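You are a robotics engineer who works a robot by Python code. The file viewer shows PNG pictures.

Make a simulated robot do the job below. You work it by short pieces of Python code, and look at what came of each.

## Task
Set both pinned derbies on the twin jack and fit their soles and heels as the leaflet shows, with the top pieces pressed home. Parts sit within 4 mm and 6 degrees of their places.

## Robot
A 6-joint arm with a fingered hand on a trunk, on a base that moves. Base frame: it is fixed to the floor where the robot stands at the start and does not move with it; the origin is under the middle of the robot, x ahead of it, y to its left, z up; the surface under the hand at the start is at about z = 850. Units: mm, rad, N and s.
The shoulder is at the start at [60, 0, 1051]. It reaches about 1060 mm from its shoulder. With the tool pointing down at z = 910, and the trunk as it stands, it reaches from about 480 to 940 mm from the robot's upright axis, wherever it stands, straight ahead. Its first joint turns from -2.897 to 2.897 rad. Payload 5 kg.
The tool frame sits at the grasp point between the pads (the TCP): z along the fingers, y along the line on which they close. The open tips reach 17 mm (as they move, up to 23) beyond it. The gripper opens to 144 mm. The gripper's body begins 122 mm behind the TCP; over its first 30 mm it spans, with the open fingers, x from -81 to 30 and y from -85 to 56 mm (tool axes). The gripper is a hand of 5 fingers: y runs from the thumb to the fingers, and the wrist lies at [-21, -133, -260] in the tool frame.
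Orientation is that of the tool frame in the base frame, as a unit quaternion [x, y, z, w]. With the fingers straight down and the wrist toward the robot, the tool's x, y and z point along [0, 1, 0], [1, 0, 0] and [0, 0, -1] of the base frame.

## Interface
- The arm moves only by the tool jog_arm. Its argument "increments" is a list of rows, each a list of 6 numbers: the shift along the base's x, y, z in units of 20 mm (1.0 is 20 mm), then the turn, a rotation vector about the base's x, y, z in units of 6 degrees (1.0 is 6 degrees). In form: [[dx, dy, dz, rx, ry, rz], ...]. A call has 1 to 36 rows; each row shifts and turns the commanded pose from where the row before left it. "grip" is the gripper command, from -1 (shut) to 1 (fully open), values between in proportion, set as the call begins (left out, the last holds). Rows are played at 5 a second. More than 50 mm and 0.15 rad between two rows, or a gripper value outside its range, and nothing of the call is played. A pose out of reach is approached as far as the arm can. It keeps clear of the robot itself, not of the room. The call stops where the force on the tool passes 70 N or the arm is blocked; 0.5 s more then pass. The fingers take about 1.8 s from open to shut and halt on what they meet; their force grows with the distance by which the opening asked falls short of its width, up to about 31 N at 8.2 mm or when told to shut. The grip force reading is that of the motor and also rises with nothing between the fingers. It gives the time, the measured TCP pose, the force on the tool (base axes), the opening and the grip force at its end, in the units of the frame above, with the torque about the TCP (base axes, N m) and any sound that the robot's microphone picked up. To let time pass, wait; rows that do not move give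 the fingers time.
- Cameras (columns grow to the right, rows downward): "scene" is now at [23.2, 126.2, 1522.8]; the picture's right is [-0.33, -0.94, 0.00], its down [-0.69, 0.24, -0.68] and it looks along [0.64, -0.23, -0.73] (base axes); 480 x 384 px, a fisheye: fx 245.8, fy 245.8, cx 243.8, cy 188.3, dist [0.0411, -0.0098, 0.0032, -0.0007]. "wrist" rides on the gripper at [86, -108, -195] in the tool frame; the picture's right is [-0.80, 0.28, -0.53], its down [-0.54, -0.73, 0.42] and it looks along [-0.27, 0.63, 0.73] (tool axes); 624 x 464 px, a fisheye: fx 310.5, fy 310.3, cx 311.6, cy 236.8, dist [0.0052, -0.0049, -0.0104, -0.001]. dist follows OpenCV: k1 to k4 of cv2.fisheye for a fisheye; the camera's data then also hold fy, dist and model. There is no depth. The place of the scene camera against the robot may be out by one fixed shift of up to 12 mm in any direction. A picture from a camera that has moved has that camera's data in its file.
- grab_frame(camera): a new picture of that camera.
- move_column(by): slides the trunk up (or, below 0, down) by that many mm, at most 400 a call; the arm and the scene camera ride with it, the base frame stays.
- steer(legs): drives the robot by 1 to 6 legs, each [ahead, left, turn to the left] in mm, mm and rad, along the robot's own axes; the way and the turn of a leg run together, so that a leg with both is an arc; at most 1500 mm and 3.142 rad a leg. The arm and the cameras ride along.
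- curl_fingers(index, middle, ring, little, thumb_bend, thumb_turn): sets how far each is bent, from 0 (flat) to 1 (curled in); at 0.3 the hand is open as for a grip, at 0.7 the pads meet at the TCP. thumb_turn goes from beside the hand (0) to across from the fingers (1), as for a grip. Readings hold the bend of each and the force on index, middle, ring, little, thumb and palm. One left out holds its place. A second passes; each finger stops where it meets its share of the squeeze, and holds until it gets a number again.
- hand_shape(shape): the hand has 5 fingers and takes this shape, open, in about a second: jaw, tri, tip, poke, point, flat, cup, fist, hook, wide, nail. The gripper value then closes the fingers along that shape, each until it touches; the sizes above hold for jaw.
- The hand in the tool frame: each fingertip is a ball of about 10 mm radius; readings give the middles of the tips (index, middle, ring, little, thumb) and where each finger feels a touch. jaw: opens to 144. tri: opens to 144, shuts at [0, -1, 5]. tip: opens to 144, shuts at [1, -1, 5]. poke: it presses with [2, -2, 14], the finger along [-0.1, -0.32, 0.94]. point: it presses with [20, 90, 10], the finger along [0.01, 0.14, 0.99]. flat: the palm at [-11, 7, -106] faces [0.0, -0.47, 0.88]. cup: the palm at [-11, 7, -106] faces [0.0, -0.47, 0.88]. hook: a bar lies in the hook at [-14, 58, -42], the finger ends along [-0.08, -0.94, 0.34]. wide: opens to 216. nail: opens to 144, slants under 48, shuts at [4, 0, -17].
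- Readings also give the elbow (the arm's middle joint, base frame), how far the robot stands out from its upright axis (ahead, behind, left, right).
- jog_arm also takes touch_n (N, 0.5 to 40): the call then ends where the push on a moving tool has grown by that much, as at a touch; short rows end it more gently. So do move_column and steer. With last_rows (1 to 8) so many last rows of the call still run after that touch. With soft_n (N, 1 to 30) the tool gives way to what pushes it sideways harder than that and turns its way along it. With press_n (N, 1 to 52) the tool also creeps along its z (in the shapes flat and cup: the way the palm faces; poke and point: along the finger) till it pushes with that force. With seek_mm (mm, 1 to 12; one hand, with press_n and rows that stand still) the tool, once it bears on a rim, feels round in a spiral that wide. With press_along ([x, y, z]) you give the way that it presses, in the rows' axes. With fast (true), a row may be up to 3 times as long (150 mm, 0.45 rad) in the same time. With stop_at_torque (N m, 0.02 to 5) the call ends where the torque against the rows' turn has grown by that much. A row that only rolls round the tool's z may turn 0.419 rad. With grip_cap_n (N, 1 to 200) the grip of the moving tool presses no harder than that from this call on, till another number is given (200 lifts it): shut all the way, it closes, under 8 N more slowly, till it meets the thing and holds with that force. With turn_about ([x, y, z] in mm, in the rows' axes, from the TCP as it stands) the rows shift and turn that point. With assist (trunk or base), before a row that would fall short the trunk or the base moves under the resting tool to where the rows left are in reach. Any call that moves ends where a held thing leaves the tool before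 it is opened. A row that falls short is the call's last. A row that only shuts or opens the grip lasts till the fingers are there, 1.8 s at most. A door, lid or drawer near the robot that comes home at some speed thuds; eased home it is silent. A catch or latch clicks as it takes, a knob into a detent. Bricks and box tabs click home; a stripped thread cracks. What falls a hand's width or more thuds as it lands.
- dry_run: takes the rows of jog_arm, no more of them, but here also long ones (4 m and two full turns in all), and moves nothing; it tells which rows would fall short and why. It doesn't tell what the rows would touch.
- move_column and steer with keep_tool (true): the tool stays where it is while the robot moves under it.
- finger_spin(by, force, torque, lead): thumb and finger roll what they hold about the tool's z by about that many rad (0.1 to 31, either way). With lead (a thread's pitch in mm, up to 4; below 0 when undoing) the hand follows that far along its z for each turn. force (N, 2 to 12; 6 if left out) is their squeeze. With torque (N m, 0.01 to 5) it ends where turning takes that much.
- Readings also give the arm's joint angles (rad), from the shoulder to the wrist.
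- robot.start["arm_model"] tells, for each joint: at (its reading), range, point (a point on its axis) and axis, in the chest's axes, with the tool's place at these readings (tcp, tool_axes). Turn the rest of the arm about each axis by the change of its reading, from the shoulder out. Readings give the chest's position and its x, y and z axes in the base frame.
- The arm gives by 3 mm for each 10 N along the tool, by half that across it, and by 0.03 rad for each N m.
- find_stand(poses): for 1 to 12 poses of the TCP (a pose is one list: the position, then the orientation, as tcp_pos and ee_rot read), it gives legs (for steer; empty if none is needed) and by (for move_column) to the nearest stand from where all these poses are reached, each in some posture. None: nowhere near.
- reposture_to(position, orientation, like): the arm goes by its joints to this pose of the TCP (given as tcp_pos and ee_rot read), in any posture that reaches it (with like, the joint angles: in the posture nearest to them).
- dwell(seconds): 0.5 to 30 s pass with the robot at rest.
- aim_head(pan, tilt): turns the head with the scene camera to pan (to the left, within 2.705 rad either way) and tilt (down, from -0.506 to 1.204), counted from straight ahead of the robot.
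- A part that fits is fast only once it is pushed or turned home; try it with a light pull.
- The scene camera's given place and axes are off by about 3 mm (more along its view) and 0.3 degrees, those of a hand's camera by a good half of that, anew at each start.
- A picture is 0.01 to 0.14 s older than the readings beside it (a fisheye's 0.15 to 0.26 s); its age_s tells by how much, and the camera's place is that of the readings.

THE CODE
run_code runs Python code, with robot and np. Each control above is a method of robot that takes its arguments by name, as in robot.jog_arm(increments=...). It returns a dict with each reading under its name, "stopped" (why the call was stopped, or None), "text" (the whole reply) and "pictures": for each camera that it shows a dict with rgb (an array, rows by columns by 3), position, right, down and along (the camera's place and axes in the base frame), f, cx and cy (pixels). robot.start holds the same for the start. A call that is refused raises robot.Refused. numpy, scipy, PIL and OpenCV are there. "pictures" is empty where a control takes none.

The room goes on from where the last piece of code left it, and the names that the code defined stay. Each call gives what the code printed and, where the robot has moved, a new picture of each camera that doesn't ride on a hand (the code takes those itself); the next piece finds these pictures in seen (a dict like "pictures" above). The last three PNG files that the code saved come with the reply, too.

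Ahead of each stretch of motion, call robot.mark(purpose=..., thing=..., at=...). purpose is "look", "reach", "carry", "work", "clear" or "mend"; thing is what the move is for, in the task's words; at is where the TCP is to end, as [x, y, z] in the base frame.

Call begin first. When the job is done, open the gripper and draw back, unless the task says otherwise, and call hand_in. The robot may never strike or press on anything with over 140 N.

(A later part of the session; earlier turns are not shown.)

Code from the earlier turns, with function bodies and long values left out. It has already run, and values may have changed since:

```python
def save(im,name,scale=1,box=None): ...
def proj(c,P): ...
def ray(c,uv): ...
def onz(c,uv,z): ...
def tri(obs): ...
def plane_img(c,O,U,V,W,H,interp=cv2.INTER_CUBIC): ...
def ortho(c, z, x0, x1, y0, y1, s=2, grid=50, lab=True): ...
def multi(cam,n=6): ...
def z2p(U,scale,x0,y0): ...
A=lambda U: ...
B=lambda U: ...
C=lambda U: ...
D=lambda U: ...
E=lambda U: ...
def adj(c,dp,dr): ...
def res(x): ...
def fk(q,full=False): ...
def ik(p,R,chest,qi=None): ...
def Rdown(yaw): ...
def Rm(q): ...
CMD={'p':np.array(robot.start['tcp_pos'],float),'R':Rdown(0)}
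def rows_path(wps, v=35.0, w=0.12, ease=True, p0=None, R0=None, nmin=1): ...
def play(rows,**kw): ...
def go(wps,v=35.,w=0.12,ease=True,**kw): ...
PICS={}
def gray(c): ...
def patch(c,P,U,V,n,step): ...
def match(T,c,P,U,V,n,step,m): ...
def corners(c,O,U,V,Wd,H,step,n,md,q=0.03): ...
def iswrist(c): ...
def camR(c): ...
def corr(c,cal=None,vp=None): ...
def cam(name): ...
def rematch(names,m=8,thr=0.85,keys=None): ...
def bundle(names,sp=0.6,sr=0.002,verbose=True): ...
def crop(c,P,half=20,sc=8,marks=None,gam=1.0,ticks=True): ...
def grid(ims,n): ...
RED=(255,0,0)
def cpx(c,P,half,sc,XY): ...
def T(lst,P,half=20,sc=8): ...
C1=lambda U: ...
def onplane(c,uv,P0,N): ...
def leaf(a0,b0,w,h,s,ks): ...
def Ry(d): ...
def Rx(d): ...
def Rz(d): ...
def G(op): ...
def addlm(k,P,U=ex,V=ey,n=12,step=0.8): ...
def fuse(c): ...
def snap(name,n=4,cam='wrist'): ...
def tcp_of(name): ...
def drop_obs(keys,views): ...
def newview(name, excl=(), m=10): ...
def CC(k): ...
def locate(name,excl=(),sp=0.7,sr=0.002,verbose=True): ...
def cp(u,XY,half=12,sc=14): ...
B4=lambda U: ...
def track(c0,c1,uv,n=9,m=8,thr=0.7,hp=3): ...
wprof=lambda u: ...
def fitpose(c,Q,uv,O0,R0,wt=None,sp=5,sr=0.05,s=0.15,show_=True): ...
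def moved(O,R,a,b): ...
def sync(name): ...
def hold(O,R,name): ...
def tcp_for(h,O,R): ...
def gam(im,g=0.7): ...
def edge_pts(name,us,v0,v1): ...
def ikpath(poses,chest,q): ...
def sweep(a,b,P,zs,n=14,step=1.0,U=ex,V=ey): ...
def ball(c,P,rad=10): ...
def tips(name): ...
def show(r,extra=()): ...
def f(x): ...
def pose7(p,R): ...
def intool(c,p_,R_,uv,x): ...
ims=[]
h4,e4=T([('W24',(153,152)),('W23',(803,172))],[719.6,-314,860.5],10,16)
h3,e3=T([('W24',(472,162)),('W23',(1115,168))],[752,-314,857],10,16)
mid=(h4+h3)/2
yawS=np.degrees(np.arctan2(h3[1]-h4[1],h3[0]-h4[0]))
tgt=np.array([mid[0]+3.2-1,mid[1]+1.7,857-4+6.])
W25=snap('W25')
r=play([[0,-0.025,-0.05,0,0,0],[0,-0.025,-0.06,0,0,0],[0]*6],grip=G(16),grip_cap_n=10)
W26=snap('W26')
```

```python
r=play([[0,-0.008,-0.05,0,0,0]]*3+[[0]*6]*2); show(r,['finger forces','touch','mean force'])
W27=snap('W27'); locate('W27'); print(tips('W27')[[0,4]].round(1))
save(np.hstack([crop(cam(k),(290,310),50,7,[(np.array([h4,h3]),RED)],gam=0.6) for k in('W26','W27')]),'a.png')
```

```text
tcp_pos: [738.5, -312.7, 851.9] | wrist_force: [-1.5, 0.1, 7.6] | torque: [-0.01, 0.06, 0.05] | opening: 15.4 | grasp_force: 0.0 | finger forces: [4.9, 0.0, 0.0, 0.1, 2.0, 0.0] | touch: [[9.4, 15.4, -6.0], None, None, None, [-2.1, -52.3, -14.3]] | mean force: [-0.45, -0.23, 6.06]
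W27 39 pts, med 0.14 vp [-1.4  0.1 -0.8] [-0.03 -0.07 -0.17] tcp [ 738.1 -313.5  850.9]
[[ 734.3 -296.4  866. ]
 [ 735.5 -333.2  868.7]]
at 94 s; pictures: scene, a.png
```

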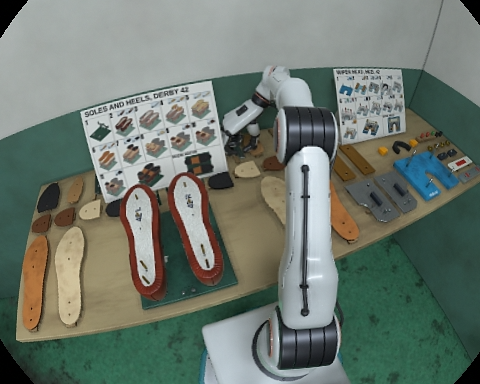

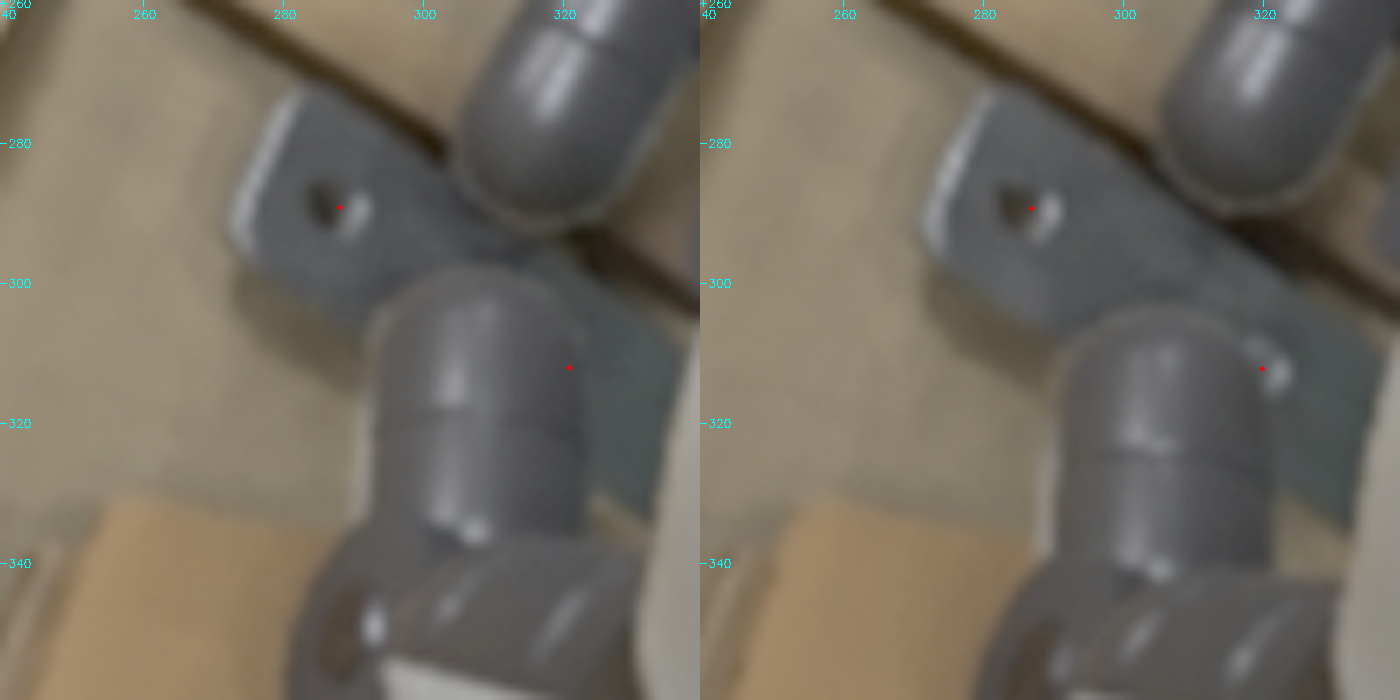

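```python
r=play([[0]*6]*4,grip=-1,grip_cap_n=14); show(r,['finger forces','touch','fingertips','mean force'])
W28=snap('W28')
robot.mark(purpose='carry',thing='right shank',at=[316,-96,975])
r=play([[0,0,0.15,0,0,0],[0,0,0.2,0,0,0],[0,0,0.3,0,0,0],[0,0,0.3,0,0,0],[0]*6,[0]*6]); show(r,['finger forces','touch','fingertips','mean force'])
W29=snap('W29')
save(np.hstack([crop(PICS[k],(300,310),60,6,gam=0.6) for k in('W28','W29')]),'a.png')
```

```text
tcp_pos: [738.7, -313.3, 849.1] | wrist_force: [0.0, 0.7, 4.4] | torque: [-0.09, 0.0, -0.03] | opening: 0.1 | grasp_force: 14.2 | finger forces: [0.1, 0.0, 0.0, 0.0, 2.2, 0.0] | touch: [None, None, None, None, [-2.8, -43.2, -15.1]] | fingertips: [[4.9, 6.9, -15.5], [-11.7, -4.7, -76.0], [-35.4, -9.9, -85.4], [-50.4, -11.1, -94.4], [2.8, -8.7, -17.6]] | mean force: [-0.04, 0.82, 4.94]
tcp_pos: [738.5, -314.5, 866.9] | wrist_force: [-0.7, -0.2, -0.2] | torque: [-0.01, 0.04, 0.03] | opening: 0.1 | grasp_force: 13.5 | finger forces: [0.1, 0.0, 0.0, 0.1, 0.1, 0.0] | fingertips: [[4.9, 6.9, -15.5], [-12.3, -2.5, -83.2], [-35.1, -5.8, -92.9], [-51.9, -7.7, -99.8], [2.8, -8.7, -17.6]] | mean force: [0.46, 0.11, 0.33]
at 97 s; pictures: scene, a.png
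```

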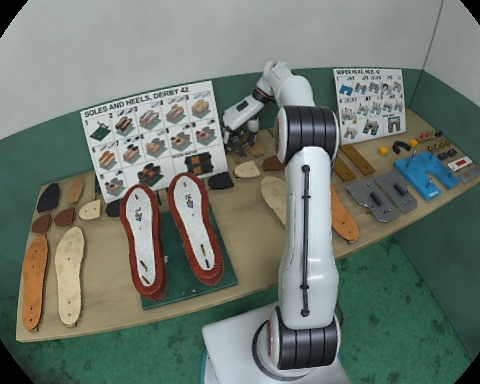

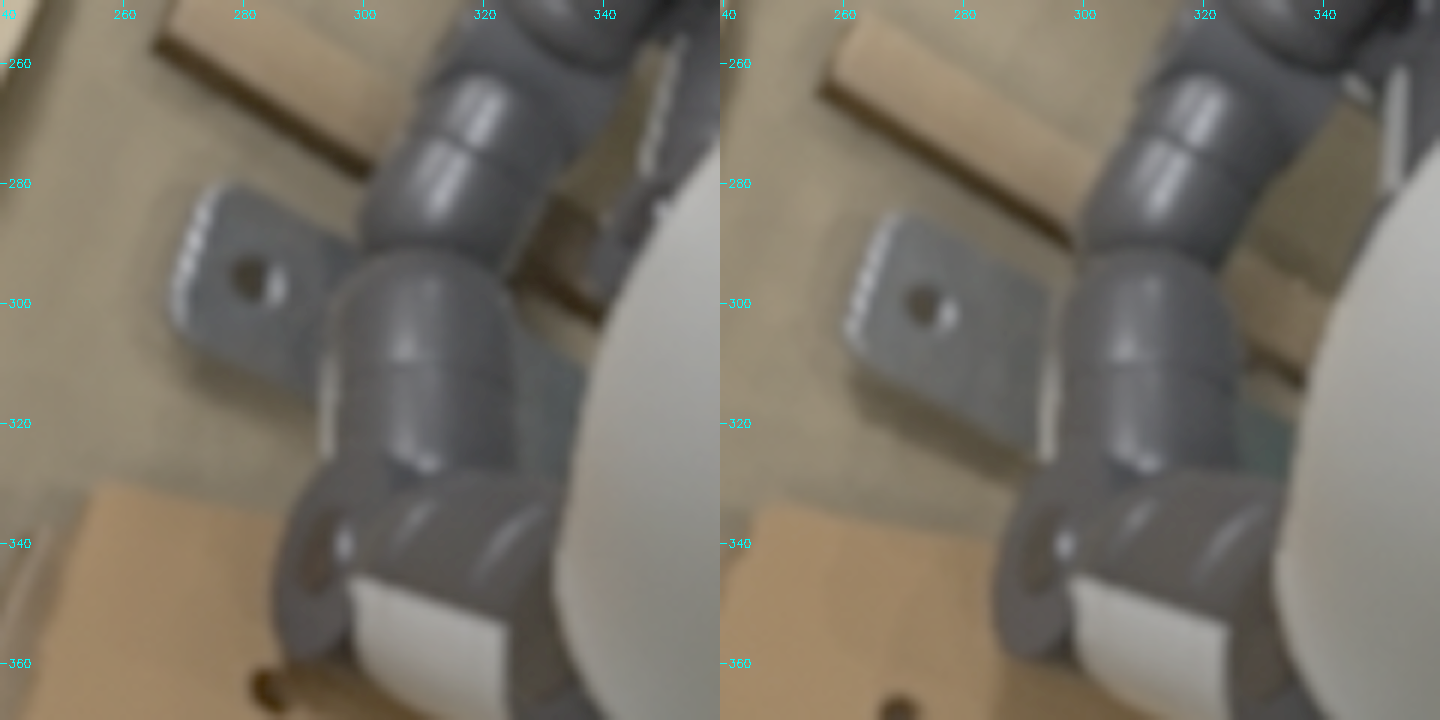

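```python
locate('W29'); sync('W29')
robot.mark(purpose='mend',thing='right shank',at=[768,-317,865])
rows=rows_path([([738,-322,895],Rdown(84)),([742,-325,902],Rdown(40)),([762,-317,895],Rdown(3))],v=25,w=0.14)
r=play(rows[:6]); r=play(rows[6:],grip=G(141),grip_cap_n=200); show(r,['fingertips'])
W30=snap('W30'); locate('W30')
save(np.hstack([gam(ortho(cam('W30'),857,680,880,-400,-270,4.5,grid=10)),crop(W30,(290,310),90,5,gam=0.6)]),'a.png')
```

```text
W29 43 pts, med 0.16 vp [-1.2  0.4  0.3] [ 0.01 -0.05 -0.03] tcp [ 737.8 -314.7  867.3]
tcp_pos: [762.6, -315.9, 894.7] | wrist_force: [-0.8, -0.6, 0.1] | torque: [0.02, -0.02, 0.02] | opening: 135.3 | grasp_force: 0.1 | fingertips: [[0.1, 79.0, 4.8], [-12.3, -4.8, -67.1], [-35.9, -9.5, -79.2], [-50.4, -12.0, -88.6], [0.7, -80.2, 2.5]]
W30 13 pts, med 0.13 vp [-0.2  0.8 -0.6] [0.09 0.1  0.21] tcp [ 762.8 -316.1  893.8]
at 101 s; pictures: scene, a.png
```

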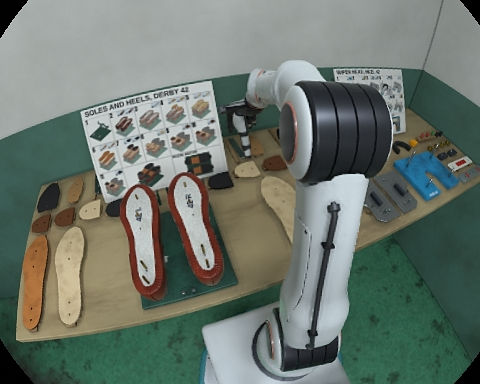

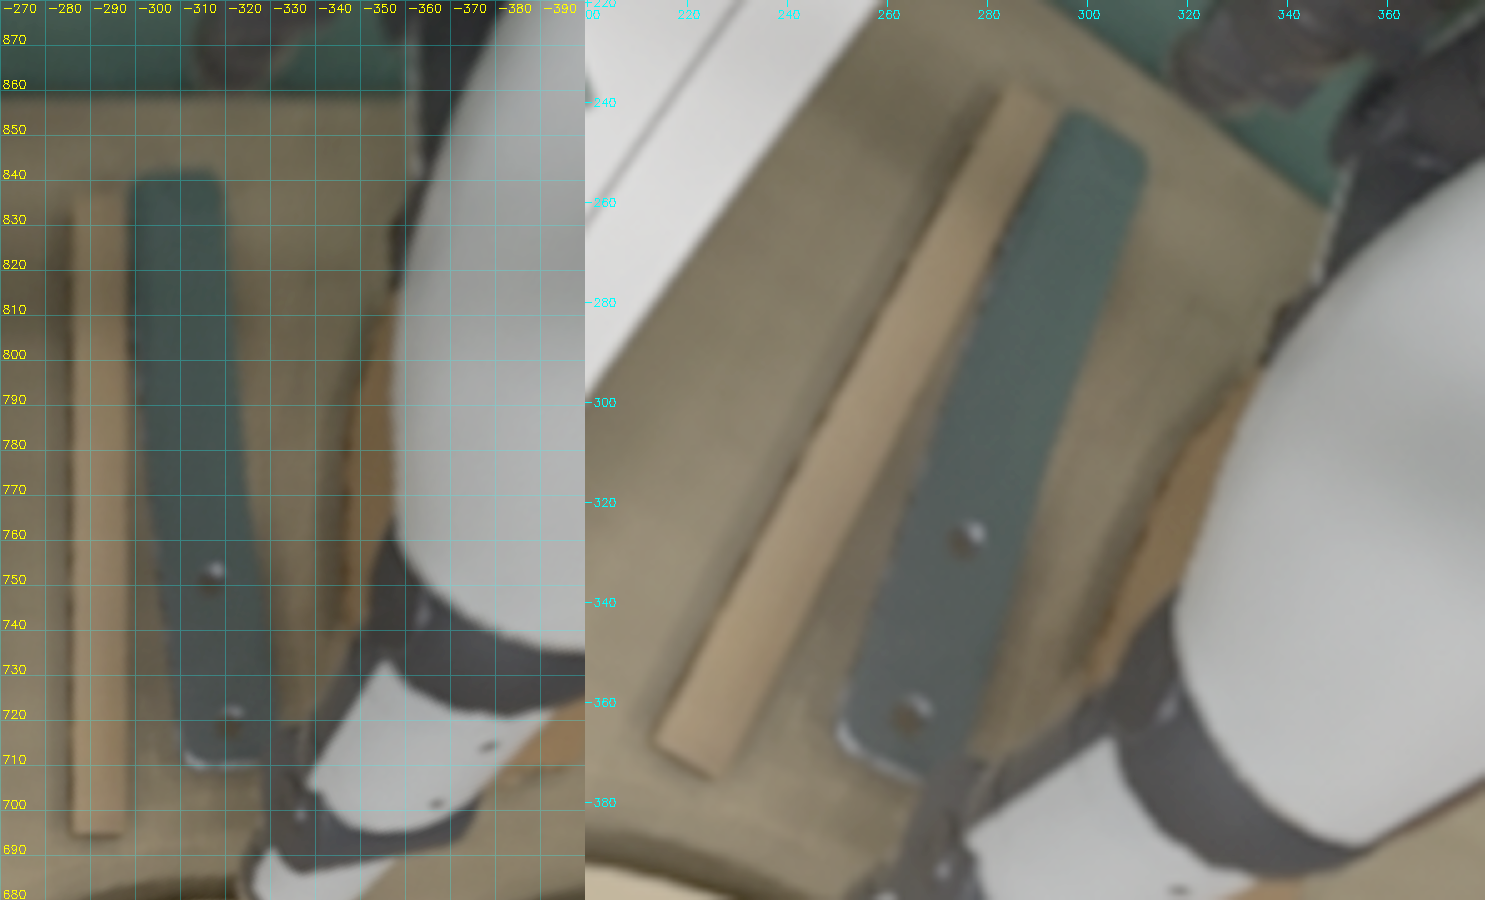

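```python
sync('W30'); ax=np.array([np.cos(np.radians(4.5)),np.sin(np.radians(4.5)),0]); ctr=np.array([776,-314.9,0])
r=go([(ctr+[-2,0,880],Rdown(4.5)),(ctr+[0,0,868],Rdown(4.5))],v=12); show(r)
r=play([[0,0,-0.06,0,0,0]]*8,touch_n=1.5); show(r,['finger forces','touch','fingertips'])
W31=snap('W31'); locate('W31'); print(tips('W31')[[0,4]].round(1))
save(crop(W31,(295,315),100,5,gam=0.6),'a.png')
```

```text
tcp_pos: [777.3, -315.7, 869.3] | wrist_force: [0.3, 0.2, -0.8] | torque: [0.0, -0.01, 0.0] | opening: 135.3 | grasp_force: 0.1
stopped: stopped in row 7: the force on the tool changed by as much as was asked; the commanded pose now lies on the row's line, as far along as the tool got | tcp_pos: [776.0, -315.4, 863.4] | wrist_force: [0.0, 0.5, 1.8] | torque: [0.03, -0.07, 0.03] | opening: 135.3 | grasp_force: 0.1 | finger forces: [1.1, 0.0, 0.1, 0.0, 0.4, 0.1] | touch: [[0.0, 76.9, 14.0], None, None, None, [-0.3, -81.5, 14.0]] | fingertips: [[0.8, 76.7, 5.0], [-12.3, -4.8, -67.1], [-35.9, -9.5, -79.2], [-50.4, -12.0, -88.6], [0.7, -80.2, 2.5]]
W31 7 pts, med 0.2 vp [-0.1  0.6 -0.1] [ 0.13  0.06 -0.01] tcp [ 776.2 -314.8  863.3]
[[ 852.6 -308.4  858.3]
 [ 696.1 -319.8  860.9]]
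at 104 s; pictures: scene, a.png
```

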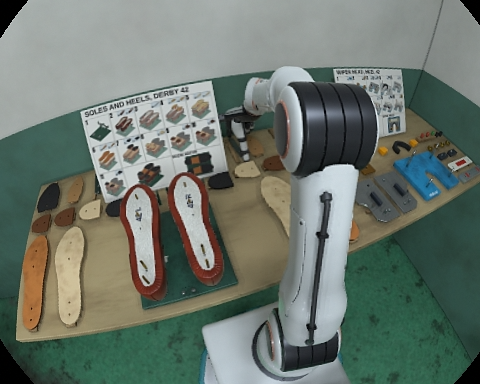

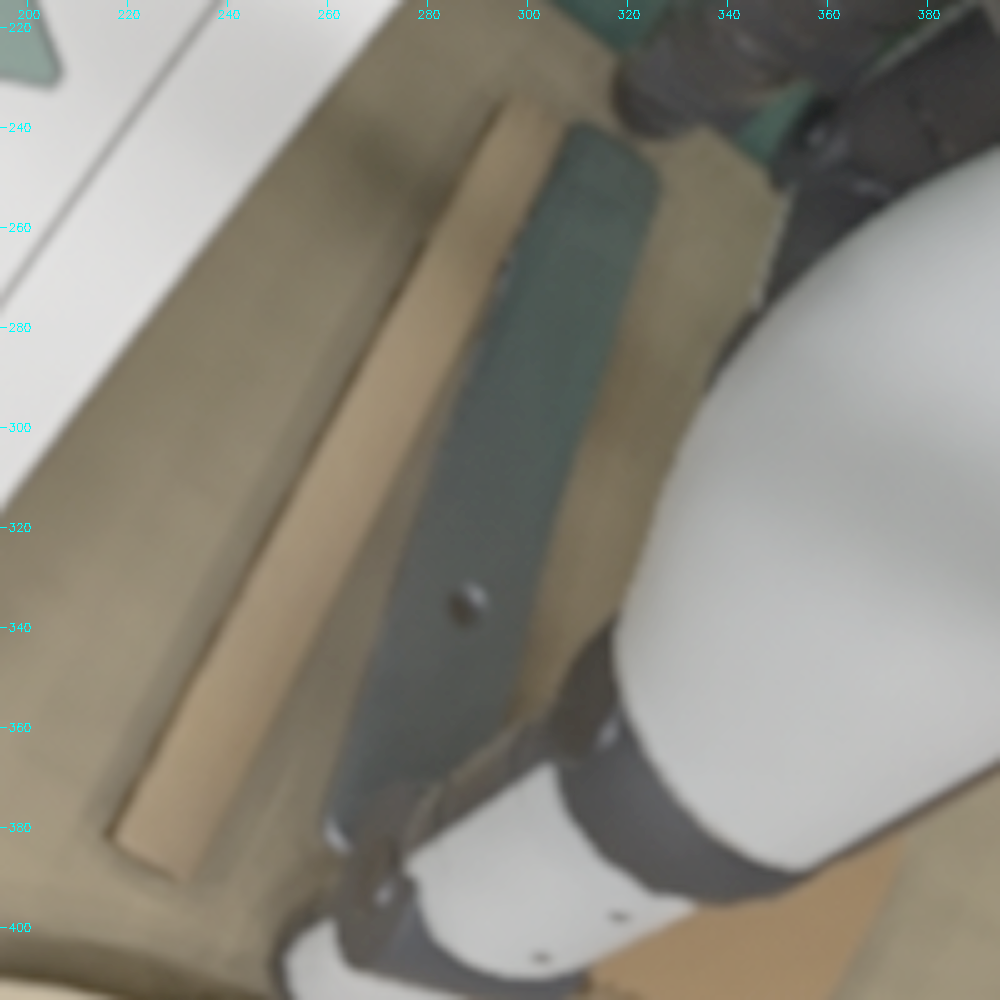

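```python
def rw(s,z): return [ax[0]*s/20,ax[1]*s/20,z/20,0,0,0]
r=play([rw(-1,0.9),rw(-2.3,0),rw(-2.2,0),rw(0,0),rw(0.5,2.4),rw(2.2,0),rw(2,0),rw(1.6,0),rw(0,0)]); show(r,['finger forces','touch'])
W32=snap('W32'); locate('W32')
r=play([rw(0.3,-0.9),rw(0.3,-0.9),rw(0.3,-0.8),rw(0,0)]); show(r,['finger forces','touch'])
W33=snap('W33'); locate('W33')
save(np.hstack([gam(ortho(cam(k),856,690,870,-345,-280,6,grid=10)) for k in('W31','W32','W33')]),'a.png')
```

```text
tcp_pos: [775.1, -314.5, 865.9] | wrist_force: [-0.1, -0.1, 0.2] | torque: [0.02, 0.01, 0.03] | opening: 139.6 | grasp_force: 0.2 | finger forces: [0.0, 0.0, 0.1, 0.0, 0.1, 0.1]
W32 7 pts, med 0.25 vp [-1.   0.3  0.5] [ 0.11 -0.04  0.08] tcp [ 774.9 -315.   866.3]
tcp_pos: [777.2, -314.4, 863.9] | wrist_force: [-0.5, 0.1, 0.6] | torque: [0.01, 0.0, 0.01] | opening: 139.6 | grasp_force: 0.1 | finger forces: [0.1, 0.1, 0.0, 0.0, 0.2, 0.0]
W33 7 pts, med 0.27 vp [0.2 0.8 0.3] [ 0.09  0.01 -0.02] tcp [ 777.8 -314.1  864. ]
at 107 s; pictures: scene, a.png
```

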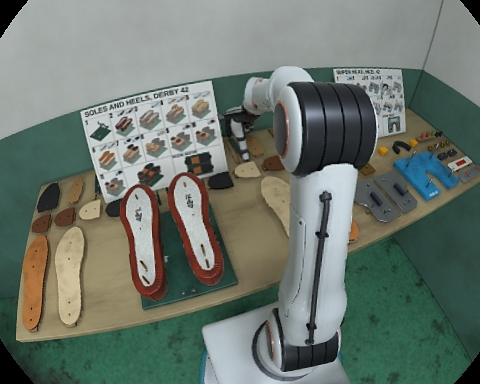

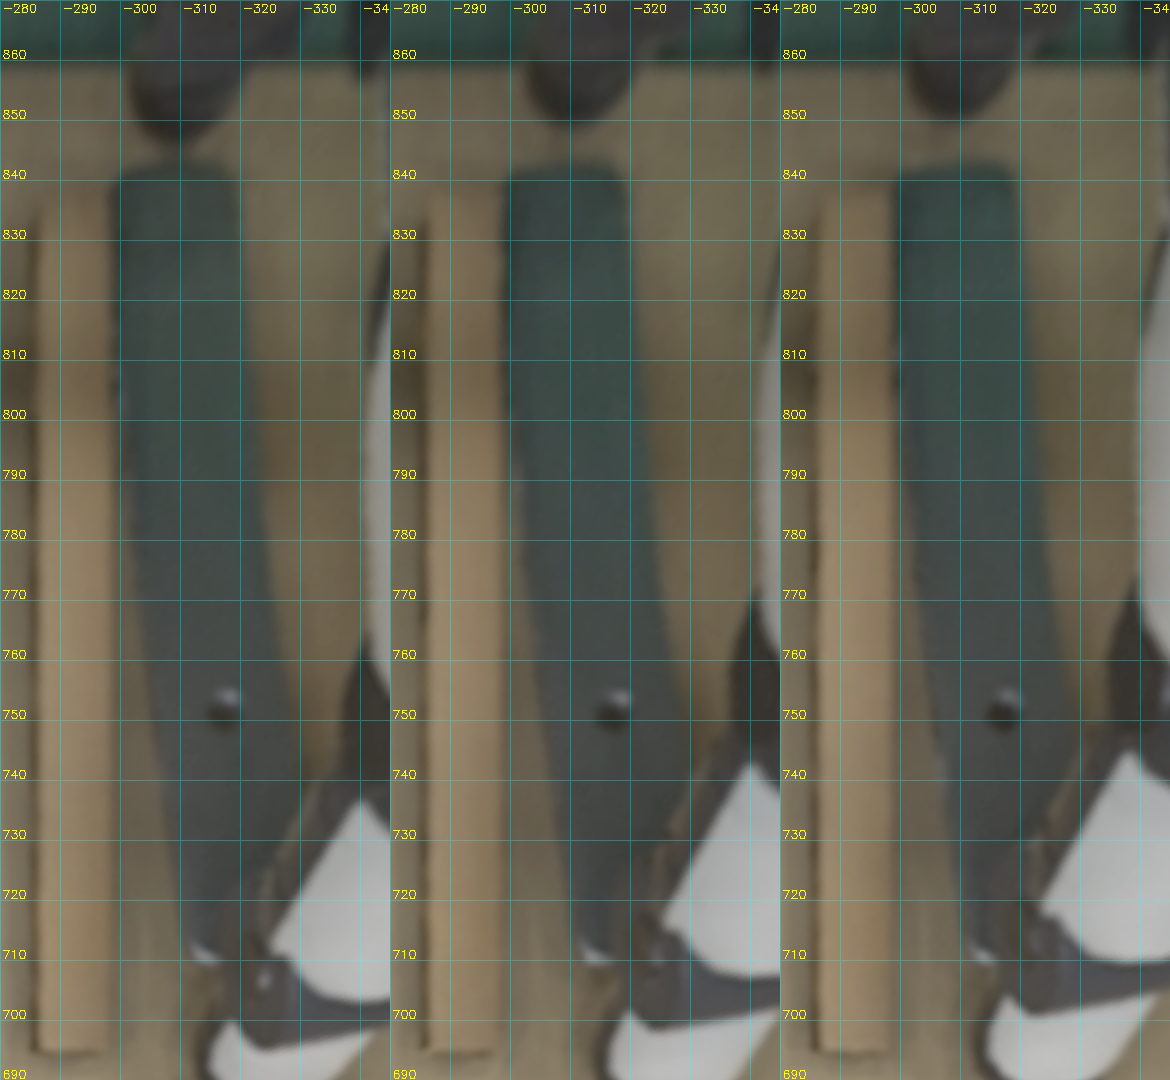

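```python
r=play([rw(0,1.6),rw(0,1.2),rw(0,0)]); show(r)
r=play([rw(0.7,0),rw(0.7,0),rw(0,0),rw(0,0)],grip=G(137),grip_cap_n=5); show(r,['finger forces','touch','fingertips'])
W34=snap('W34'); locate('W34')
r=play([rw(0.4,-1.2),rw(0.3,-1.1),rw(0.2,-0.9),rw(0,0)]); show(r,['finger forces','touch','fingertips'])
W35=snap('W35'); locate('W35')
save(np.hstack([gam(ortho(cam(k),856,690,870,-345,-280,6,grid=10)) for k in('W33','W34','W35')]),'a.png')
```

```text
tcp_pos: [777.1, -314.5, 866.4] | wrist_force: [-0.1, 0.4, 0.2] | torque: [-0.02, 0.03, 0.0] | opening: 139.6 | grasp_force: 0.1
tcp_pos: [778.8, -315.4, 867.0] | wrist_force: [0.6, 0.9, -0.4] | torque: [-0.03, 0.04, 0.02] | opening: 135.3 | grasp_force: 0.0 | finger forces: [0.0, 0.1, 0.0, 0.0, 0.0, 0.0] | fingertips: [[0.5, 75.2, 6.2], [-12.3, -4.8, -67.1], [-35.9, -9.5, -79.2], [-52.3, -11.7, -88.7], [-0.5, -79.8, 4.5]]
W34 7 pts, med 0.21 vp [-0.5  0.7 -0.2] [ 0.18 -0.05 -0.11] tcp [ 778.7 -314.5  866.3]
tcp_pos: [779.2, -315.8, 864.4] | wrist_force: [0.1, 0.0, -0.2] | torque: [0.01, -0.03, -0.03] | opening: 131.4 | grasp_force: 0.0 | finger forces: [0.5, 0.0, 0.1, 0.0, 0.8, 0.1] | touch: [[0.8, 78.4, 14.2], None, None, None, [-0.3, -76.9, 11.3]] | fingertips: [[0.1, 77.7, 4.5], [-12.3, -4.8, -67.1], [-35.9, -9.5, -79.2], [-52.3, -11.7, -88.7], [-0.5, -79.8, 4.5]]
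W35 7 pts, med 0.22 vp [ 0.5  0.8 -0. ] [ 0.09 -0.01 -0.08] tcp [ 779.8 -314.9  863.6]
at 110 s; pictures: scene, a.png
```

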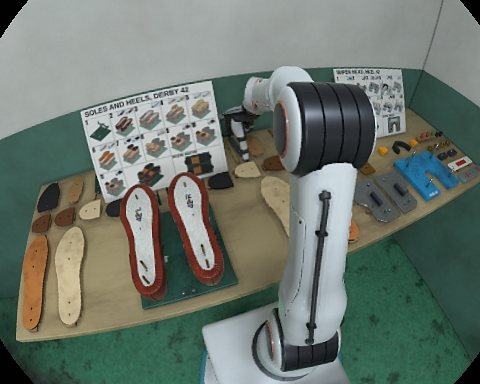

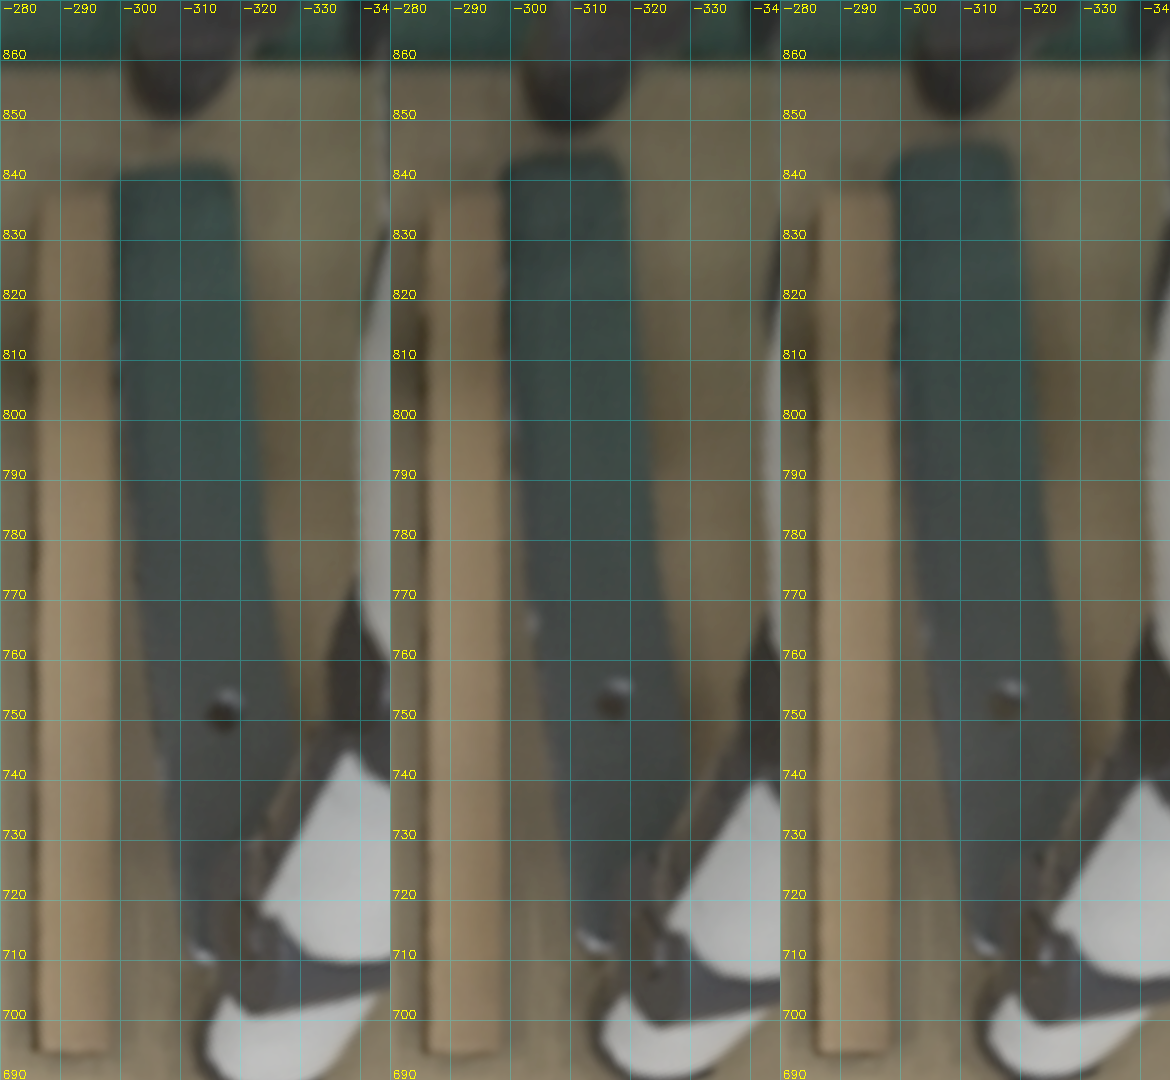

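```python
r=play([rw(0,0)]*5,grip=-1,grip_cap_n=8); show(r,['finger forces','touch','fingertips','mean force'])
W36=snap('W36'); locate('W36')
save(np.hstack([gam(ortho(cam(k),856,690,870,-345,-280,6,grid=10)) for k in('W35','W36')]),'a.png')
```

```text
tcp_pos: [779.1, -314.4, 864.7] | wrist_force: [-1.4, 0.7, 4.2] | torque: [0.01, -0.11, -0.02] | opening: 130.0 | grasp_force: 4.9 | finger forces: [4.1, 0.0, 0.0, 0.0, 4.8, 0.0] | touch: [[-0.5, 66.9, 11.7], None, None, None, [1.1, -68.5, 6.2]] | fingertips: [[0.1, 71.9, 5.9], [-12.7, -4.4, -74.8], [-34.5, -9.0, -85.8], [-51.5, -10.8, -93.5], [-0.5, -76.8, 4.3]] | mean force: [-0.63, 0.02, 2.76]
W36 7 pts, med 0.22 vp [0.5 0.5 0.6] [ 0.1  -0.03 -0.03] tcp [ 779.9 -314.9  865.1]
at 111 s; pictures: scene, a.png
```

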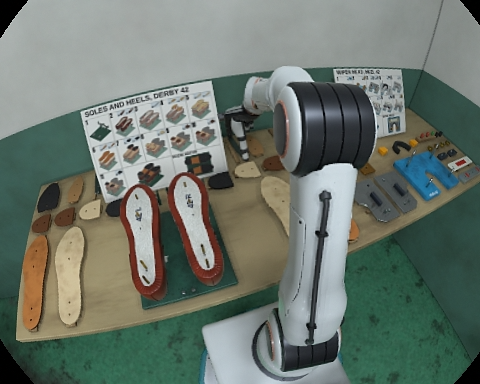

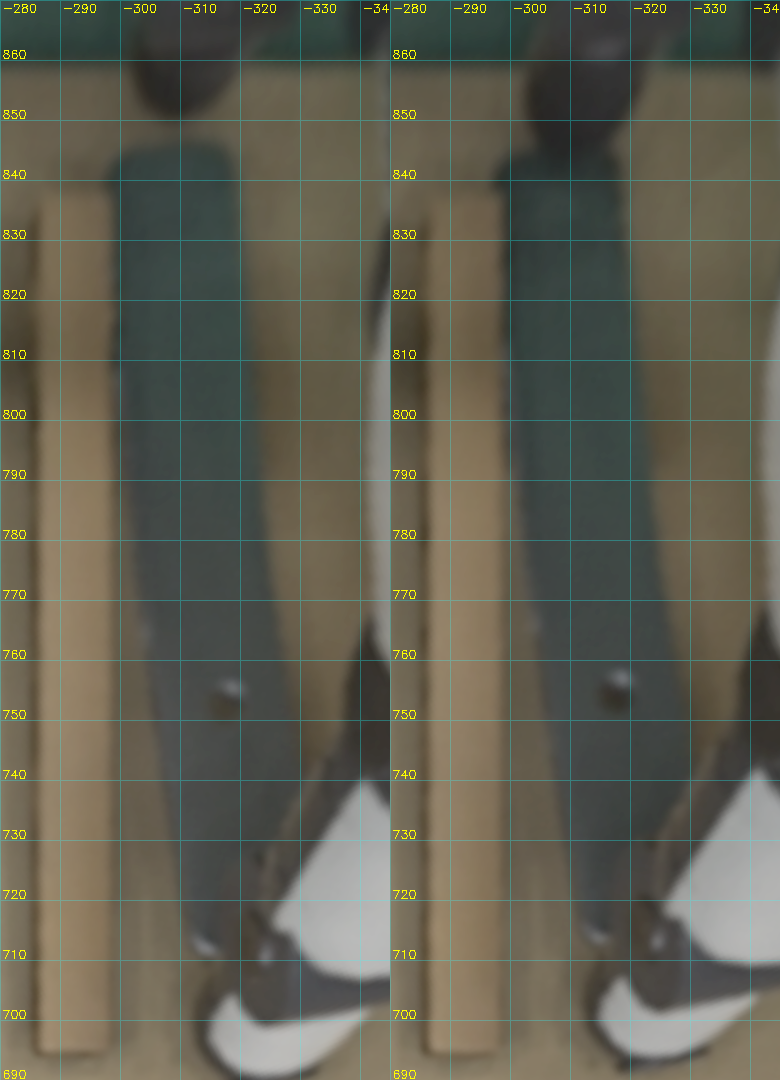

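```python
r=play([rw(0,1.2),rw(0,1.2),rw(0,1.3),rw(0,1.3),rw(0,0),rw(0,0)],grip=G(127)); show(r,['finger forces','touch','fingertips','mean force'])
W37=snap('W37'); locate('W37')
save(np.hstack([gam(ortho(cam(k),856,690,870,-345,-280,6,grid=10)) for k in('W36','W37')]),'a.png')
```

```text
tcp_pos: [780.3, -315.9, 867.8] | wrist_force: [-0.5, 0.3, 1.7] | torque: [-0.01, -0.06, 0.03] | opening: 127.7 | grasp_force: 2.1 | finger forces: [1.5, 0.0, 0.0, 0.0, 0.1, 0.1] | touch: [[-0.3, 67.1, 15.2], None, None, None, None] | fingertips: [[0.6, 67.5, 7.0], [-13.2, -4.4, -76.6], [-35.4, -8.4, -87.8], [-51.9, -10.7, -94.7], [0.2, -71.7, 5.0]] | mean force: [-0.81, 0.04, 1.5]
W37 7 pts, med 0.19 vp [ 0.5  0.4 -0.4] [ 0.09 -0.05 -0.03] tcp [ 780.4 -314.9  868. ]
at 113 s; pictures: scene, a.png
```

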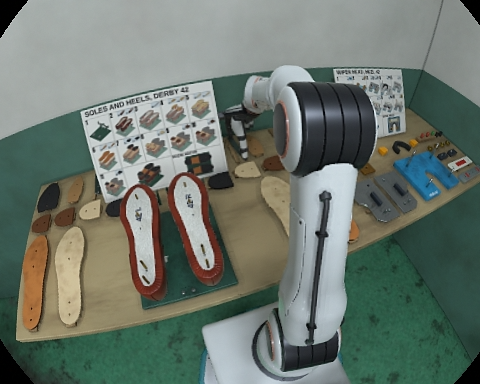

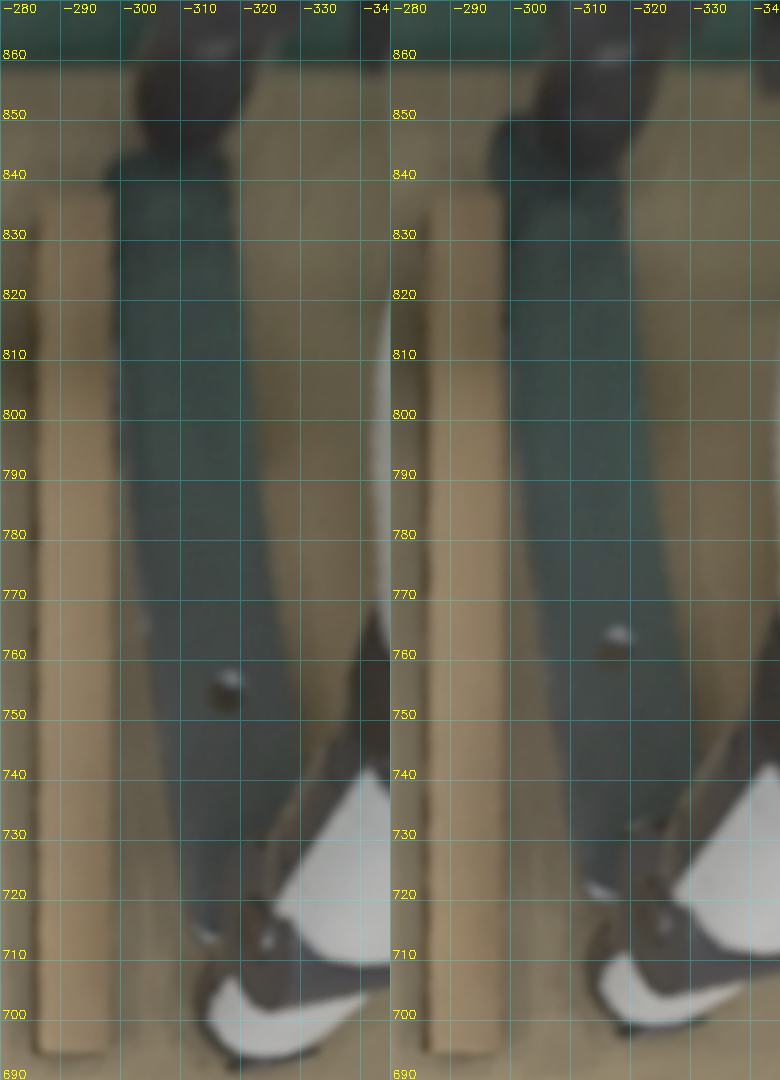

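```python
sync('W37'); IDX=np.array([0.3,80.5,4.3])
def at_tip(P,R,t=IDX): return (np.array(P,float)-R@t,R)
R1=Ry(7)@Rdown(3)
robot.mark(purpose='mend',thing='right shank',at=[675,-325,876])
r=go([(CMD['p']+[-4,0,14],Ry(3)@Rdown(4)),at_tip([812,-312,882],R1)],v=20); 
r=go([at_tip([788,-313.5,874],R1),at_tip([785,-313.7,866],R1)],v=15,grip=1,grip_cap_n=200); show(r,['fingertips'])
r=play([[0,0,-0.07,0,0,0]]*7,touch_n=1.5); show(r,['finger forces','touch'])
W38=snap('W38'); locate('W38'); print(tips('W38')[[0,4]].round(1))
save(np.hstack([gam(ortho(cam('W38'),856,670,870,-420,-280,4.5,grid=10)),crop(W38,(290,270),90,5,gam=0.6)]),'a.png')
```

```text
tcp_pos: [706.1, -315.6, 880.8] | wrist_force: [0.5, -0.3, -0.4] | torque: [0.03, -0.01, -0.03] | opening: 130.8 | grasp_force: 0.0 | fingertips: [[0.1, 80.9, 4.0], [-13.3, -4.3, -66.6], [-34.5, -10.1, -79.4], [-51.4, -10.9, -87.1], [0.2, -82.9, 3.2]]
stopped: stopped in row 6: the force on the tool changed by as much as was asked; the commanded pose now lies on the row's line, as far along as the tool got | tcp_pos: [704.5, -316.7, 874.4] | wrist_force: [0.3, -0.4, 2.0] | torque: [0.01, -0.08, 0.0] | opening: 130.7 | grasp_force: 0.0 | finger forces: [1.0, 0.1, 0.0, 0.1, 0.0, 0.0] | touch: [[-0.7, 81.5, 11.8], None, None, None, None]
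W38 14 pts, med 0.27 vp [ 0.9  0.8 -0.3] [ 0.06 -0.15  0.01] tcp [ 707.4 -316.1  875.3]
[[ 787.3 -311.7  862.7]
 [ 624.8 -320.2  880.9]]
at 119 s; pictures: scene, a.png
```

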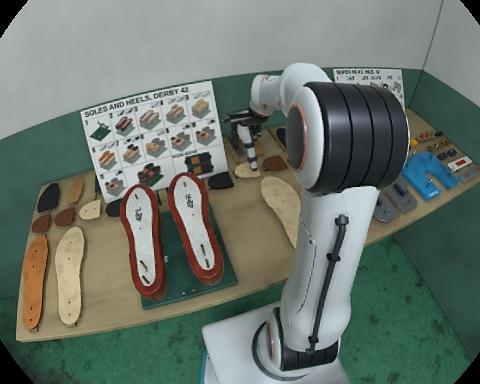

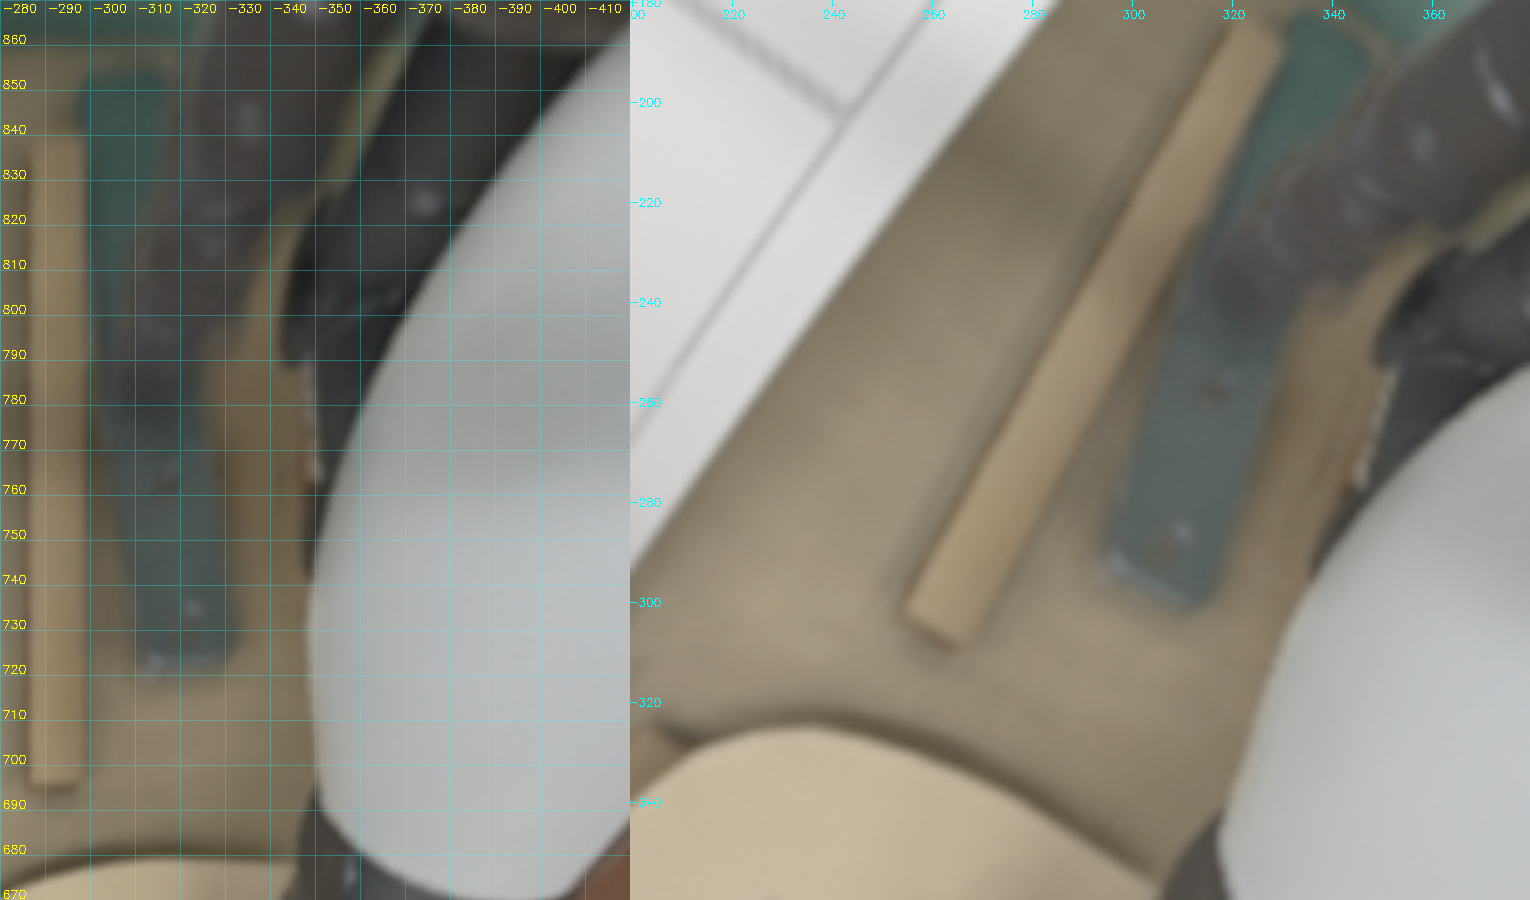

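```python
sync('W38'); Pc=CMD['p']+CMD['R']@IDX
rows=rows_path([at_tip(Pc+[-32,-9,0],Rz(-6)@CMD['R'])],v=4)
r=play(np.vstack([np.zeros((2,6)),rows]),press_n=3.5); show(r,['finger forces','touch'])
W39=snap('W39'); locate('W39'); print(tips('W39')[[0,4]].round(1))
save(np.hstack([gam(ortho(cam('W39'),856,670,870,-420,-280,4.5,grid=10)),crop(W39,(290,270),90,5,gam=0.6)]),'a.png')
```

```text
tcp_pos: [675.5, -316.9, 877.0] | wrist_force: [-0.5, -0.8, 2.4] | torque: [0.01, -0.14, 0.01] | opening: 129.1 | grasp_force: 0.0 | finger forces: [1.7, 0.0, 0.0, 0.1, 0.1, 0.0] | touch: [[5.6, 82.2, 13.4], None, None, None, None]
W39 14 pts, med 0.24 vp [ 0.1  0.5 -0.5] [-0.04 -0.28  0.08] tcp [ 675.2 -317.3  876. ]
[[ 748.2 -319.   862.8]
 [ 592.5 -313.1  881.7]]
at 126 s; pictures: scene, a.png
```

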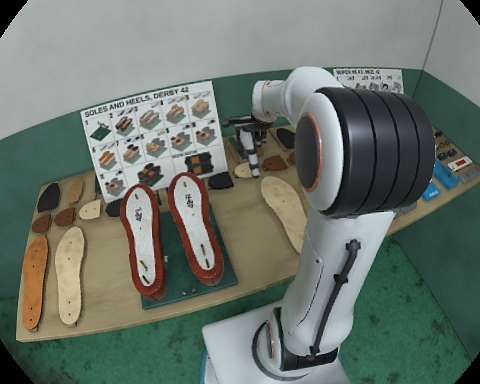

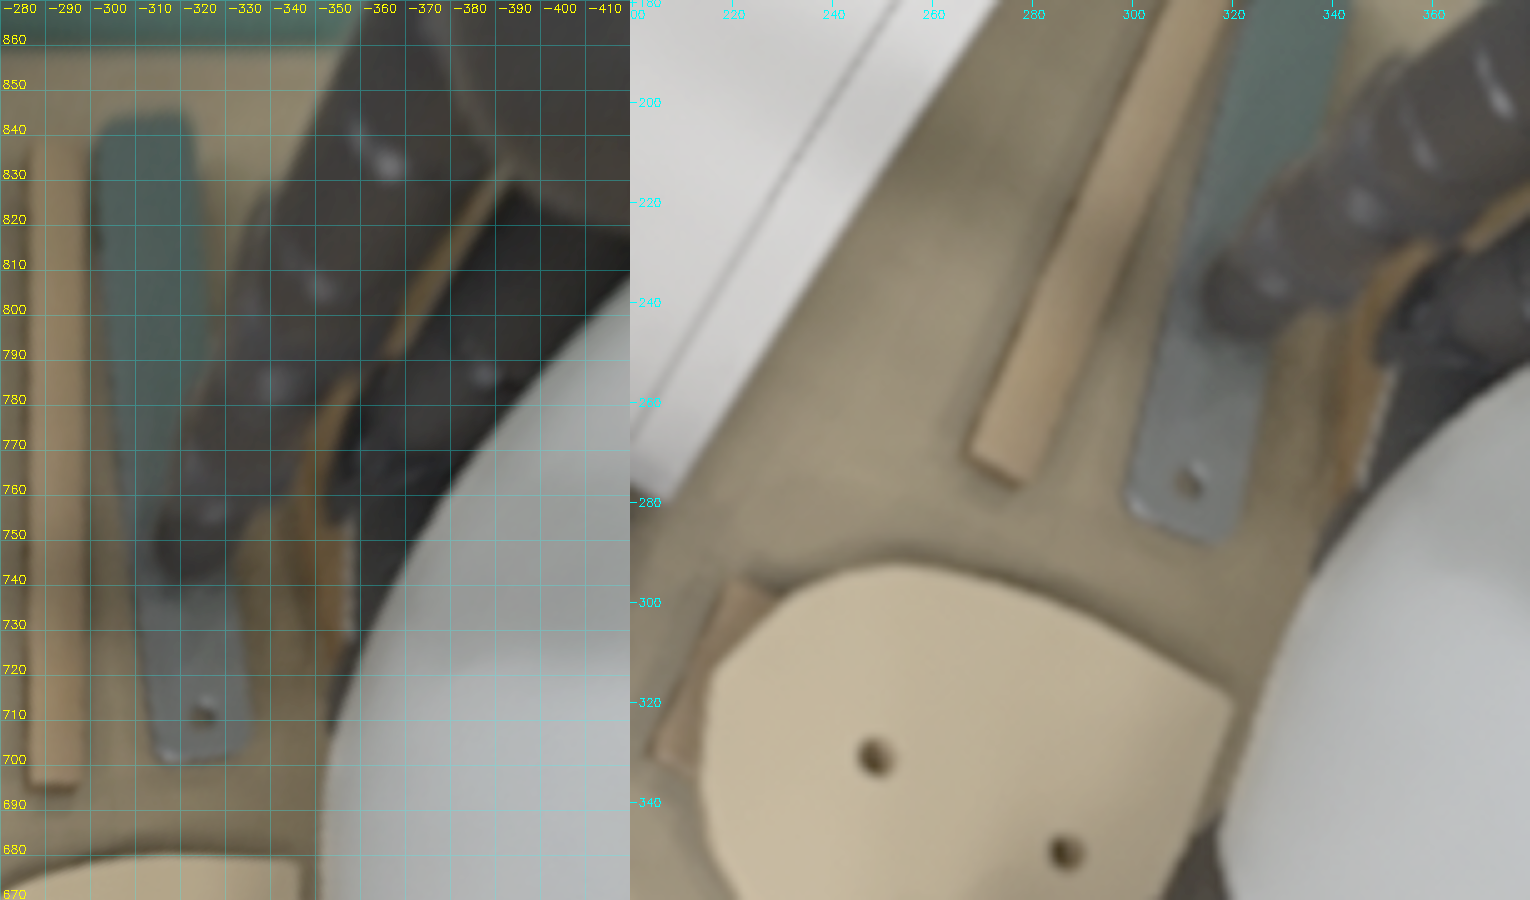

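```python
sync('W39'); IDX2=np.array([0.3,77.5,4.8]); Pc=CMD['p']+CMD['R']@IDX2; print(Pc)
R2=Ry(3.5)@Rdown(-8)
rows=np.vstack([rows_path([at_tip(Pc+[-6,-2,0],R2,IDX2)],v=3,w=0.03,ease=False),[[-0.15,0,0,0,0,0]]*5])
r=play(rows,press_n=3.5,grip=1); show(r,['finger forces','touch','fingertips'])
W40=snap('W40'); locate('W40'); print(tips('W40')[[0,4]].round(1))
save(np.hstack([gam(ortho(cam('W40'),856,670,870,-420,-280,4.5,grid=10)),crop(W40,(290,270),90,5,gam=0.6)]),'a.png')
```

```text
[ 751.67860214 -320.50440132  862.90281107]
tcp_pos: [653.9, -312.3, 872.8] | wrist_force: [0.7, -0.6, 2.6] | torque: [-0.04, -0.2, -0.02] | opening: 130.4 | grasp_force: 0.1 | finger forces: [2.1, 0.0, 0.0, 0.1, 0.0, 0.1] | touch: [[3.6, 79.3, 15.0], None, None, None, None] | fingertips: [[0.3, 73.5, 5.8], [-13.3, -4.3, -66.6], [-34.5, -10.1, -79.4], [-51.4, -10.9, -87.1], [0.2, -82.9, 3.2]]
W40 10 pts, med 0.3 vp [ 0.4  0.4 -0.9] [ 0.03 -0.23 -0.05] tcp [ 654.7 -312.1  872.1]
[[ 727.  -322.4  861.9]
 [ 572.6 -300.   873.8]]
at 132 s; pictures: scene, a.png
```

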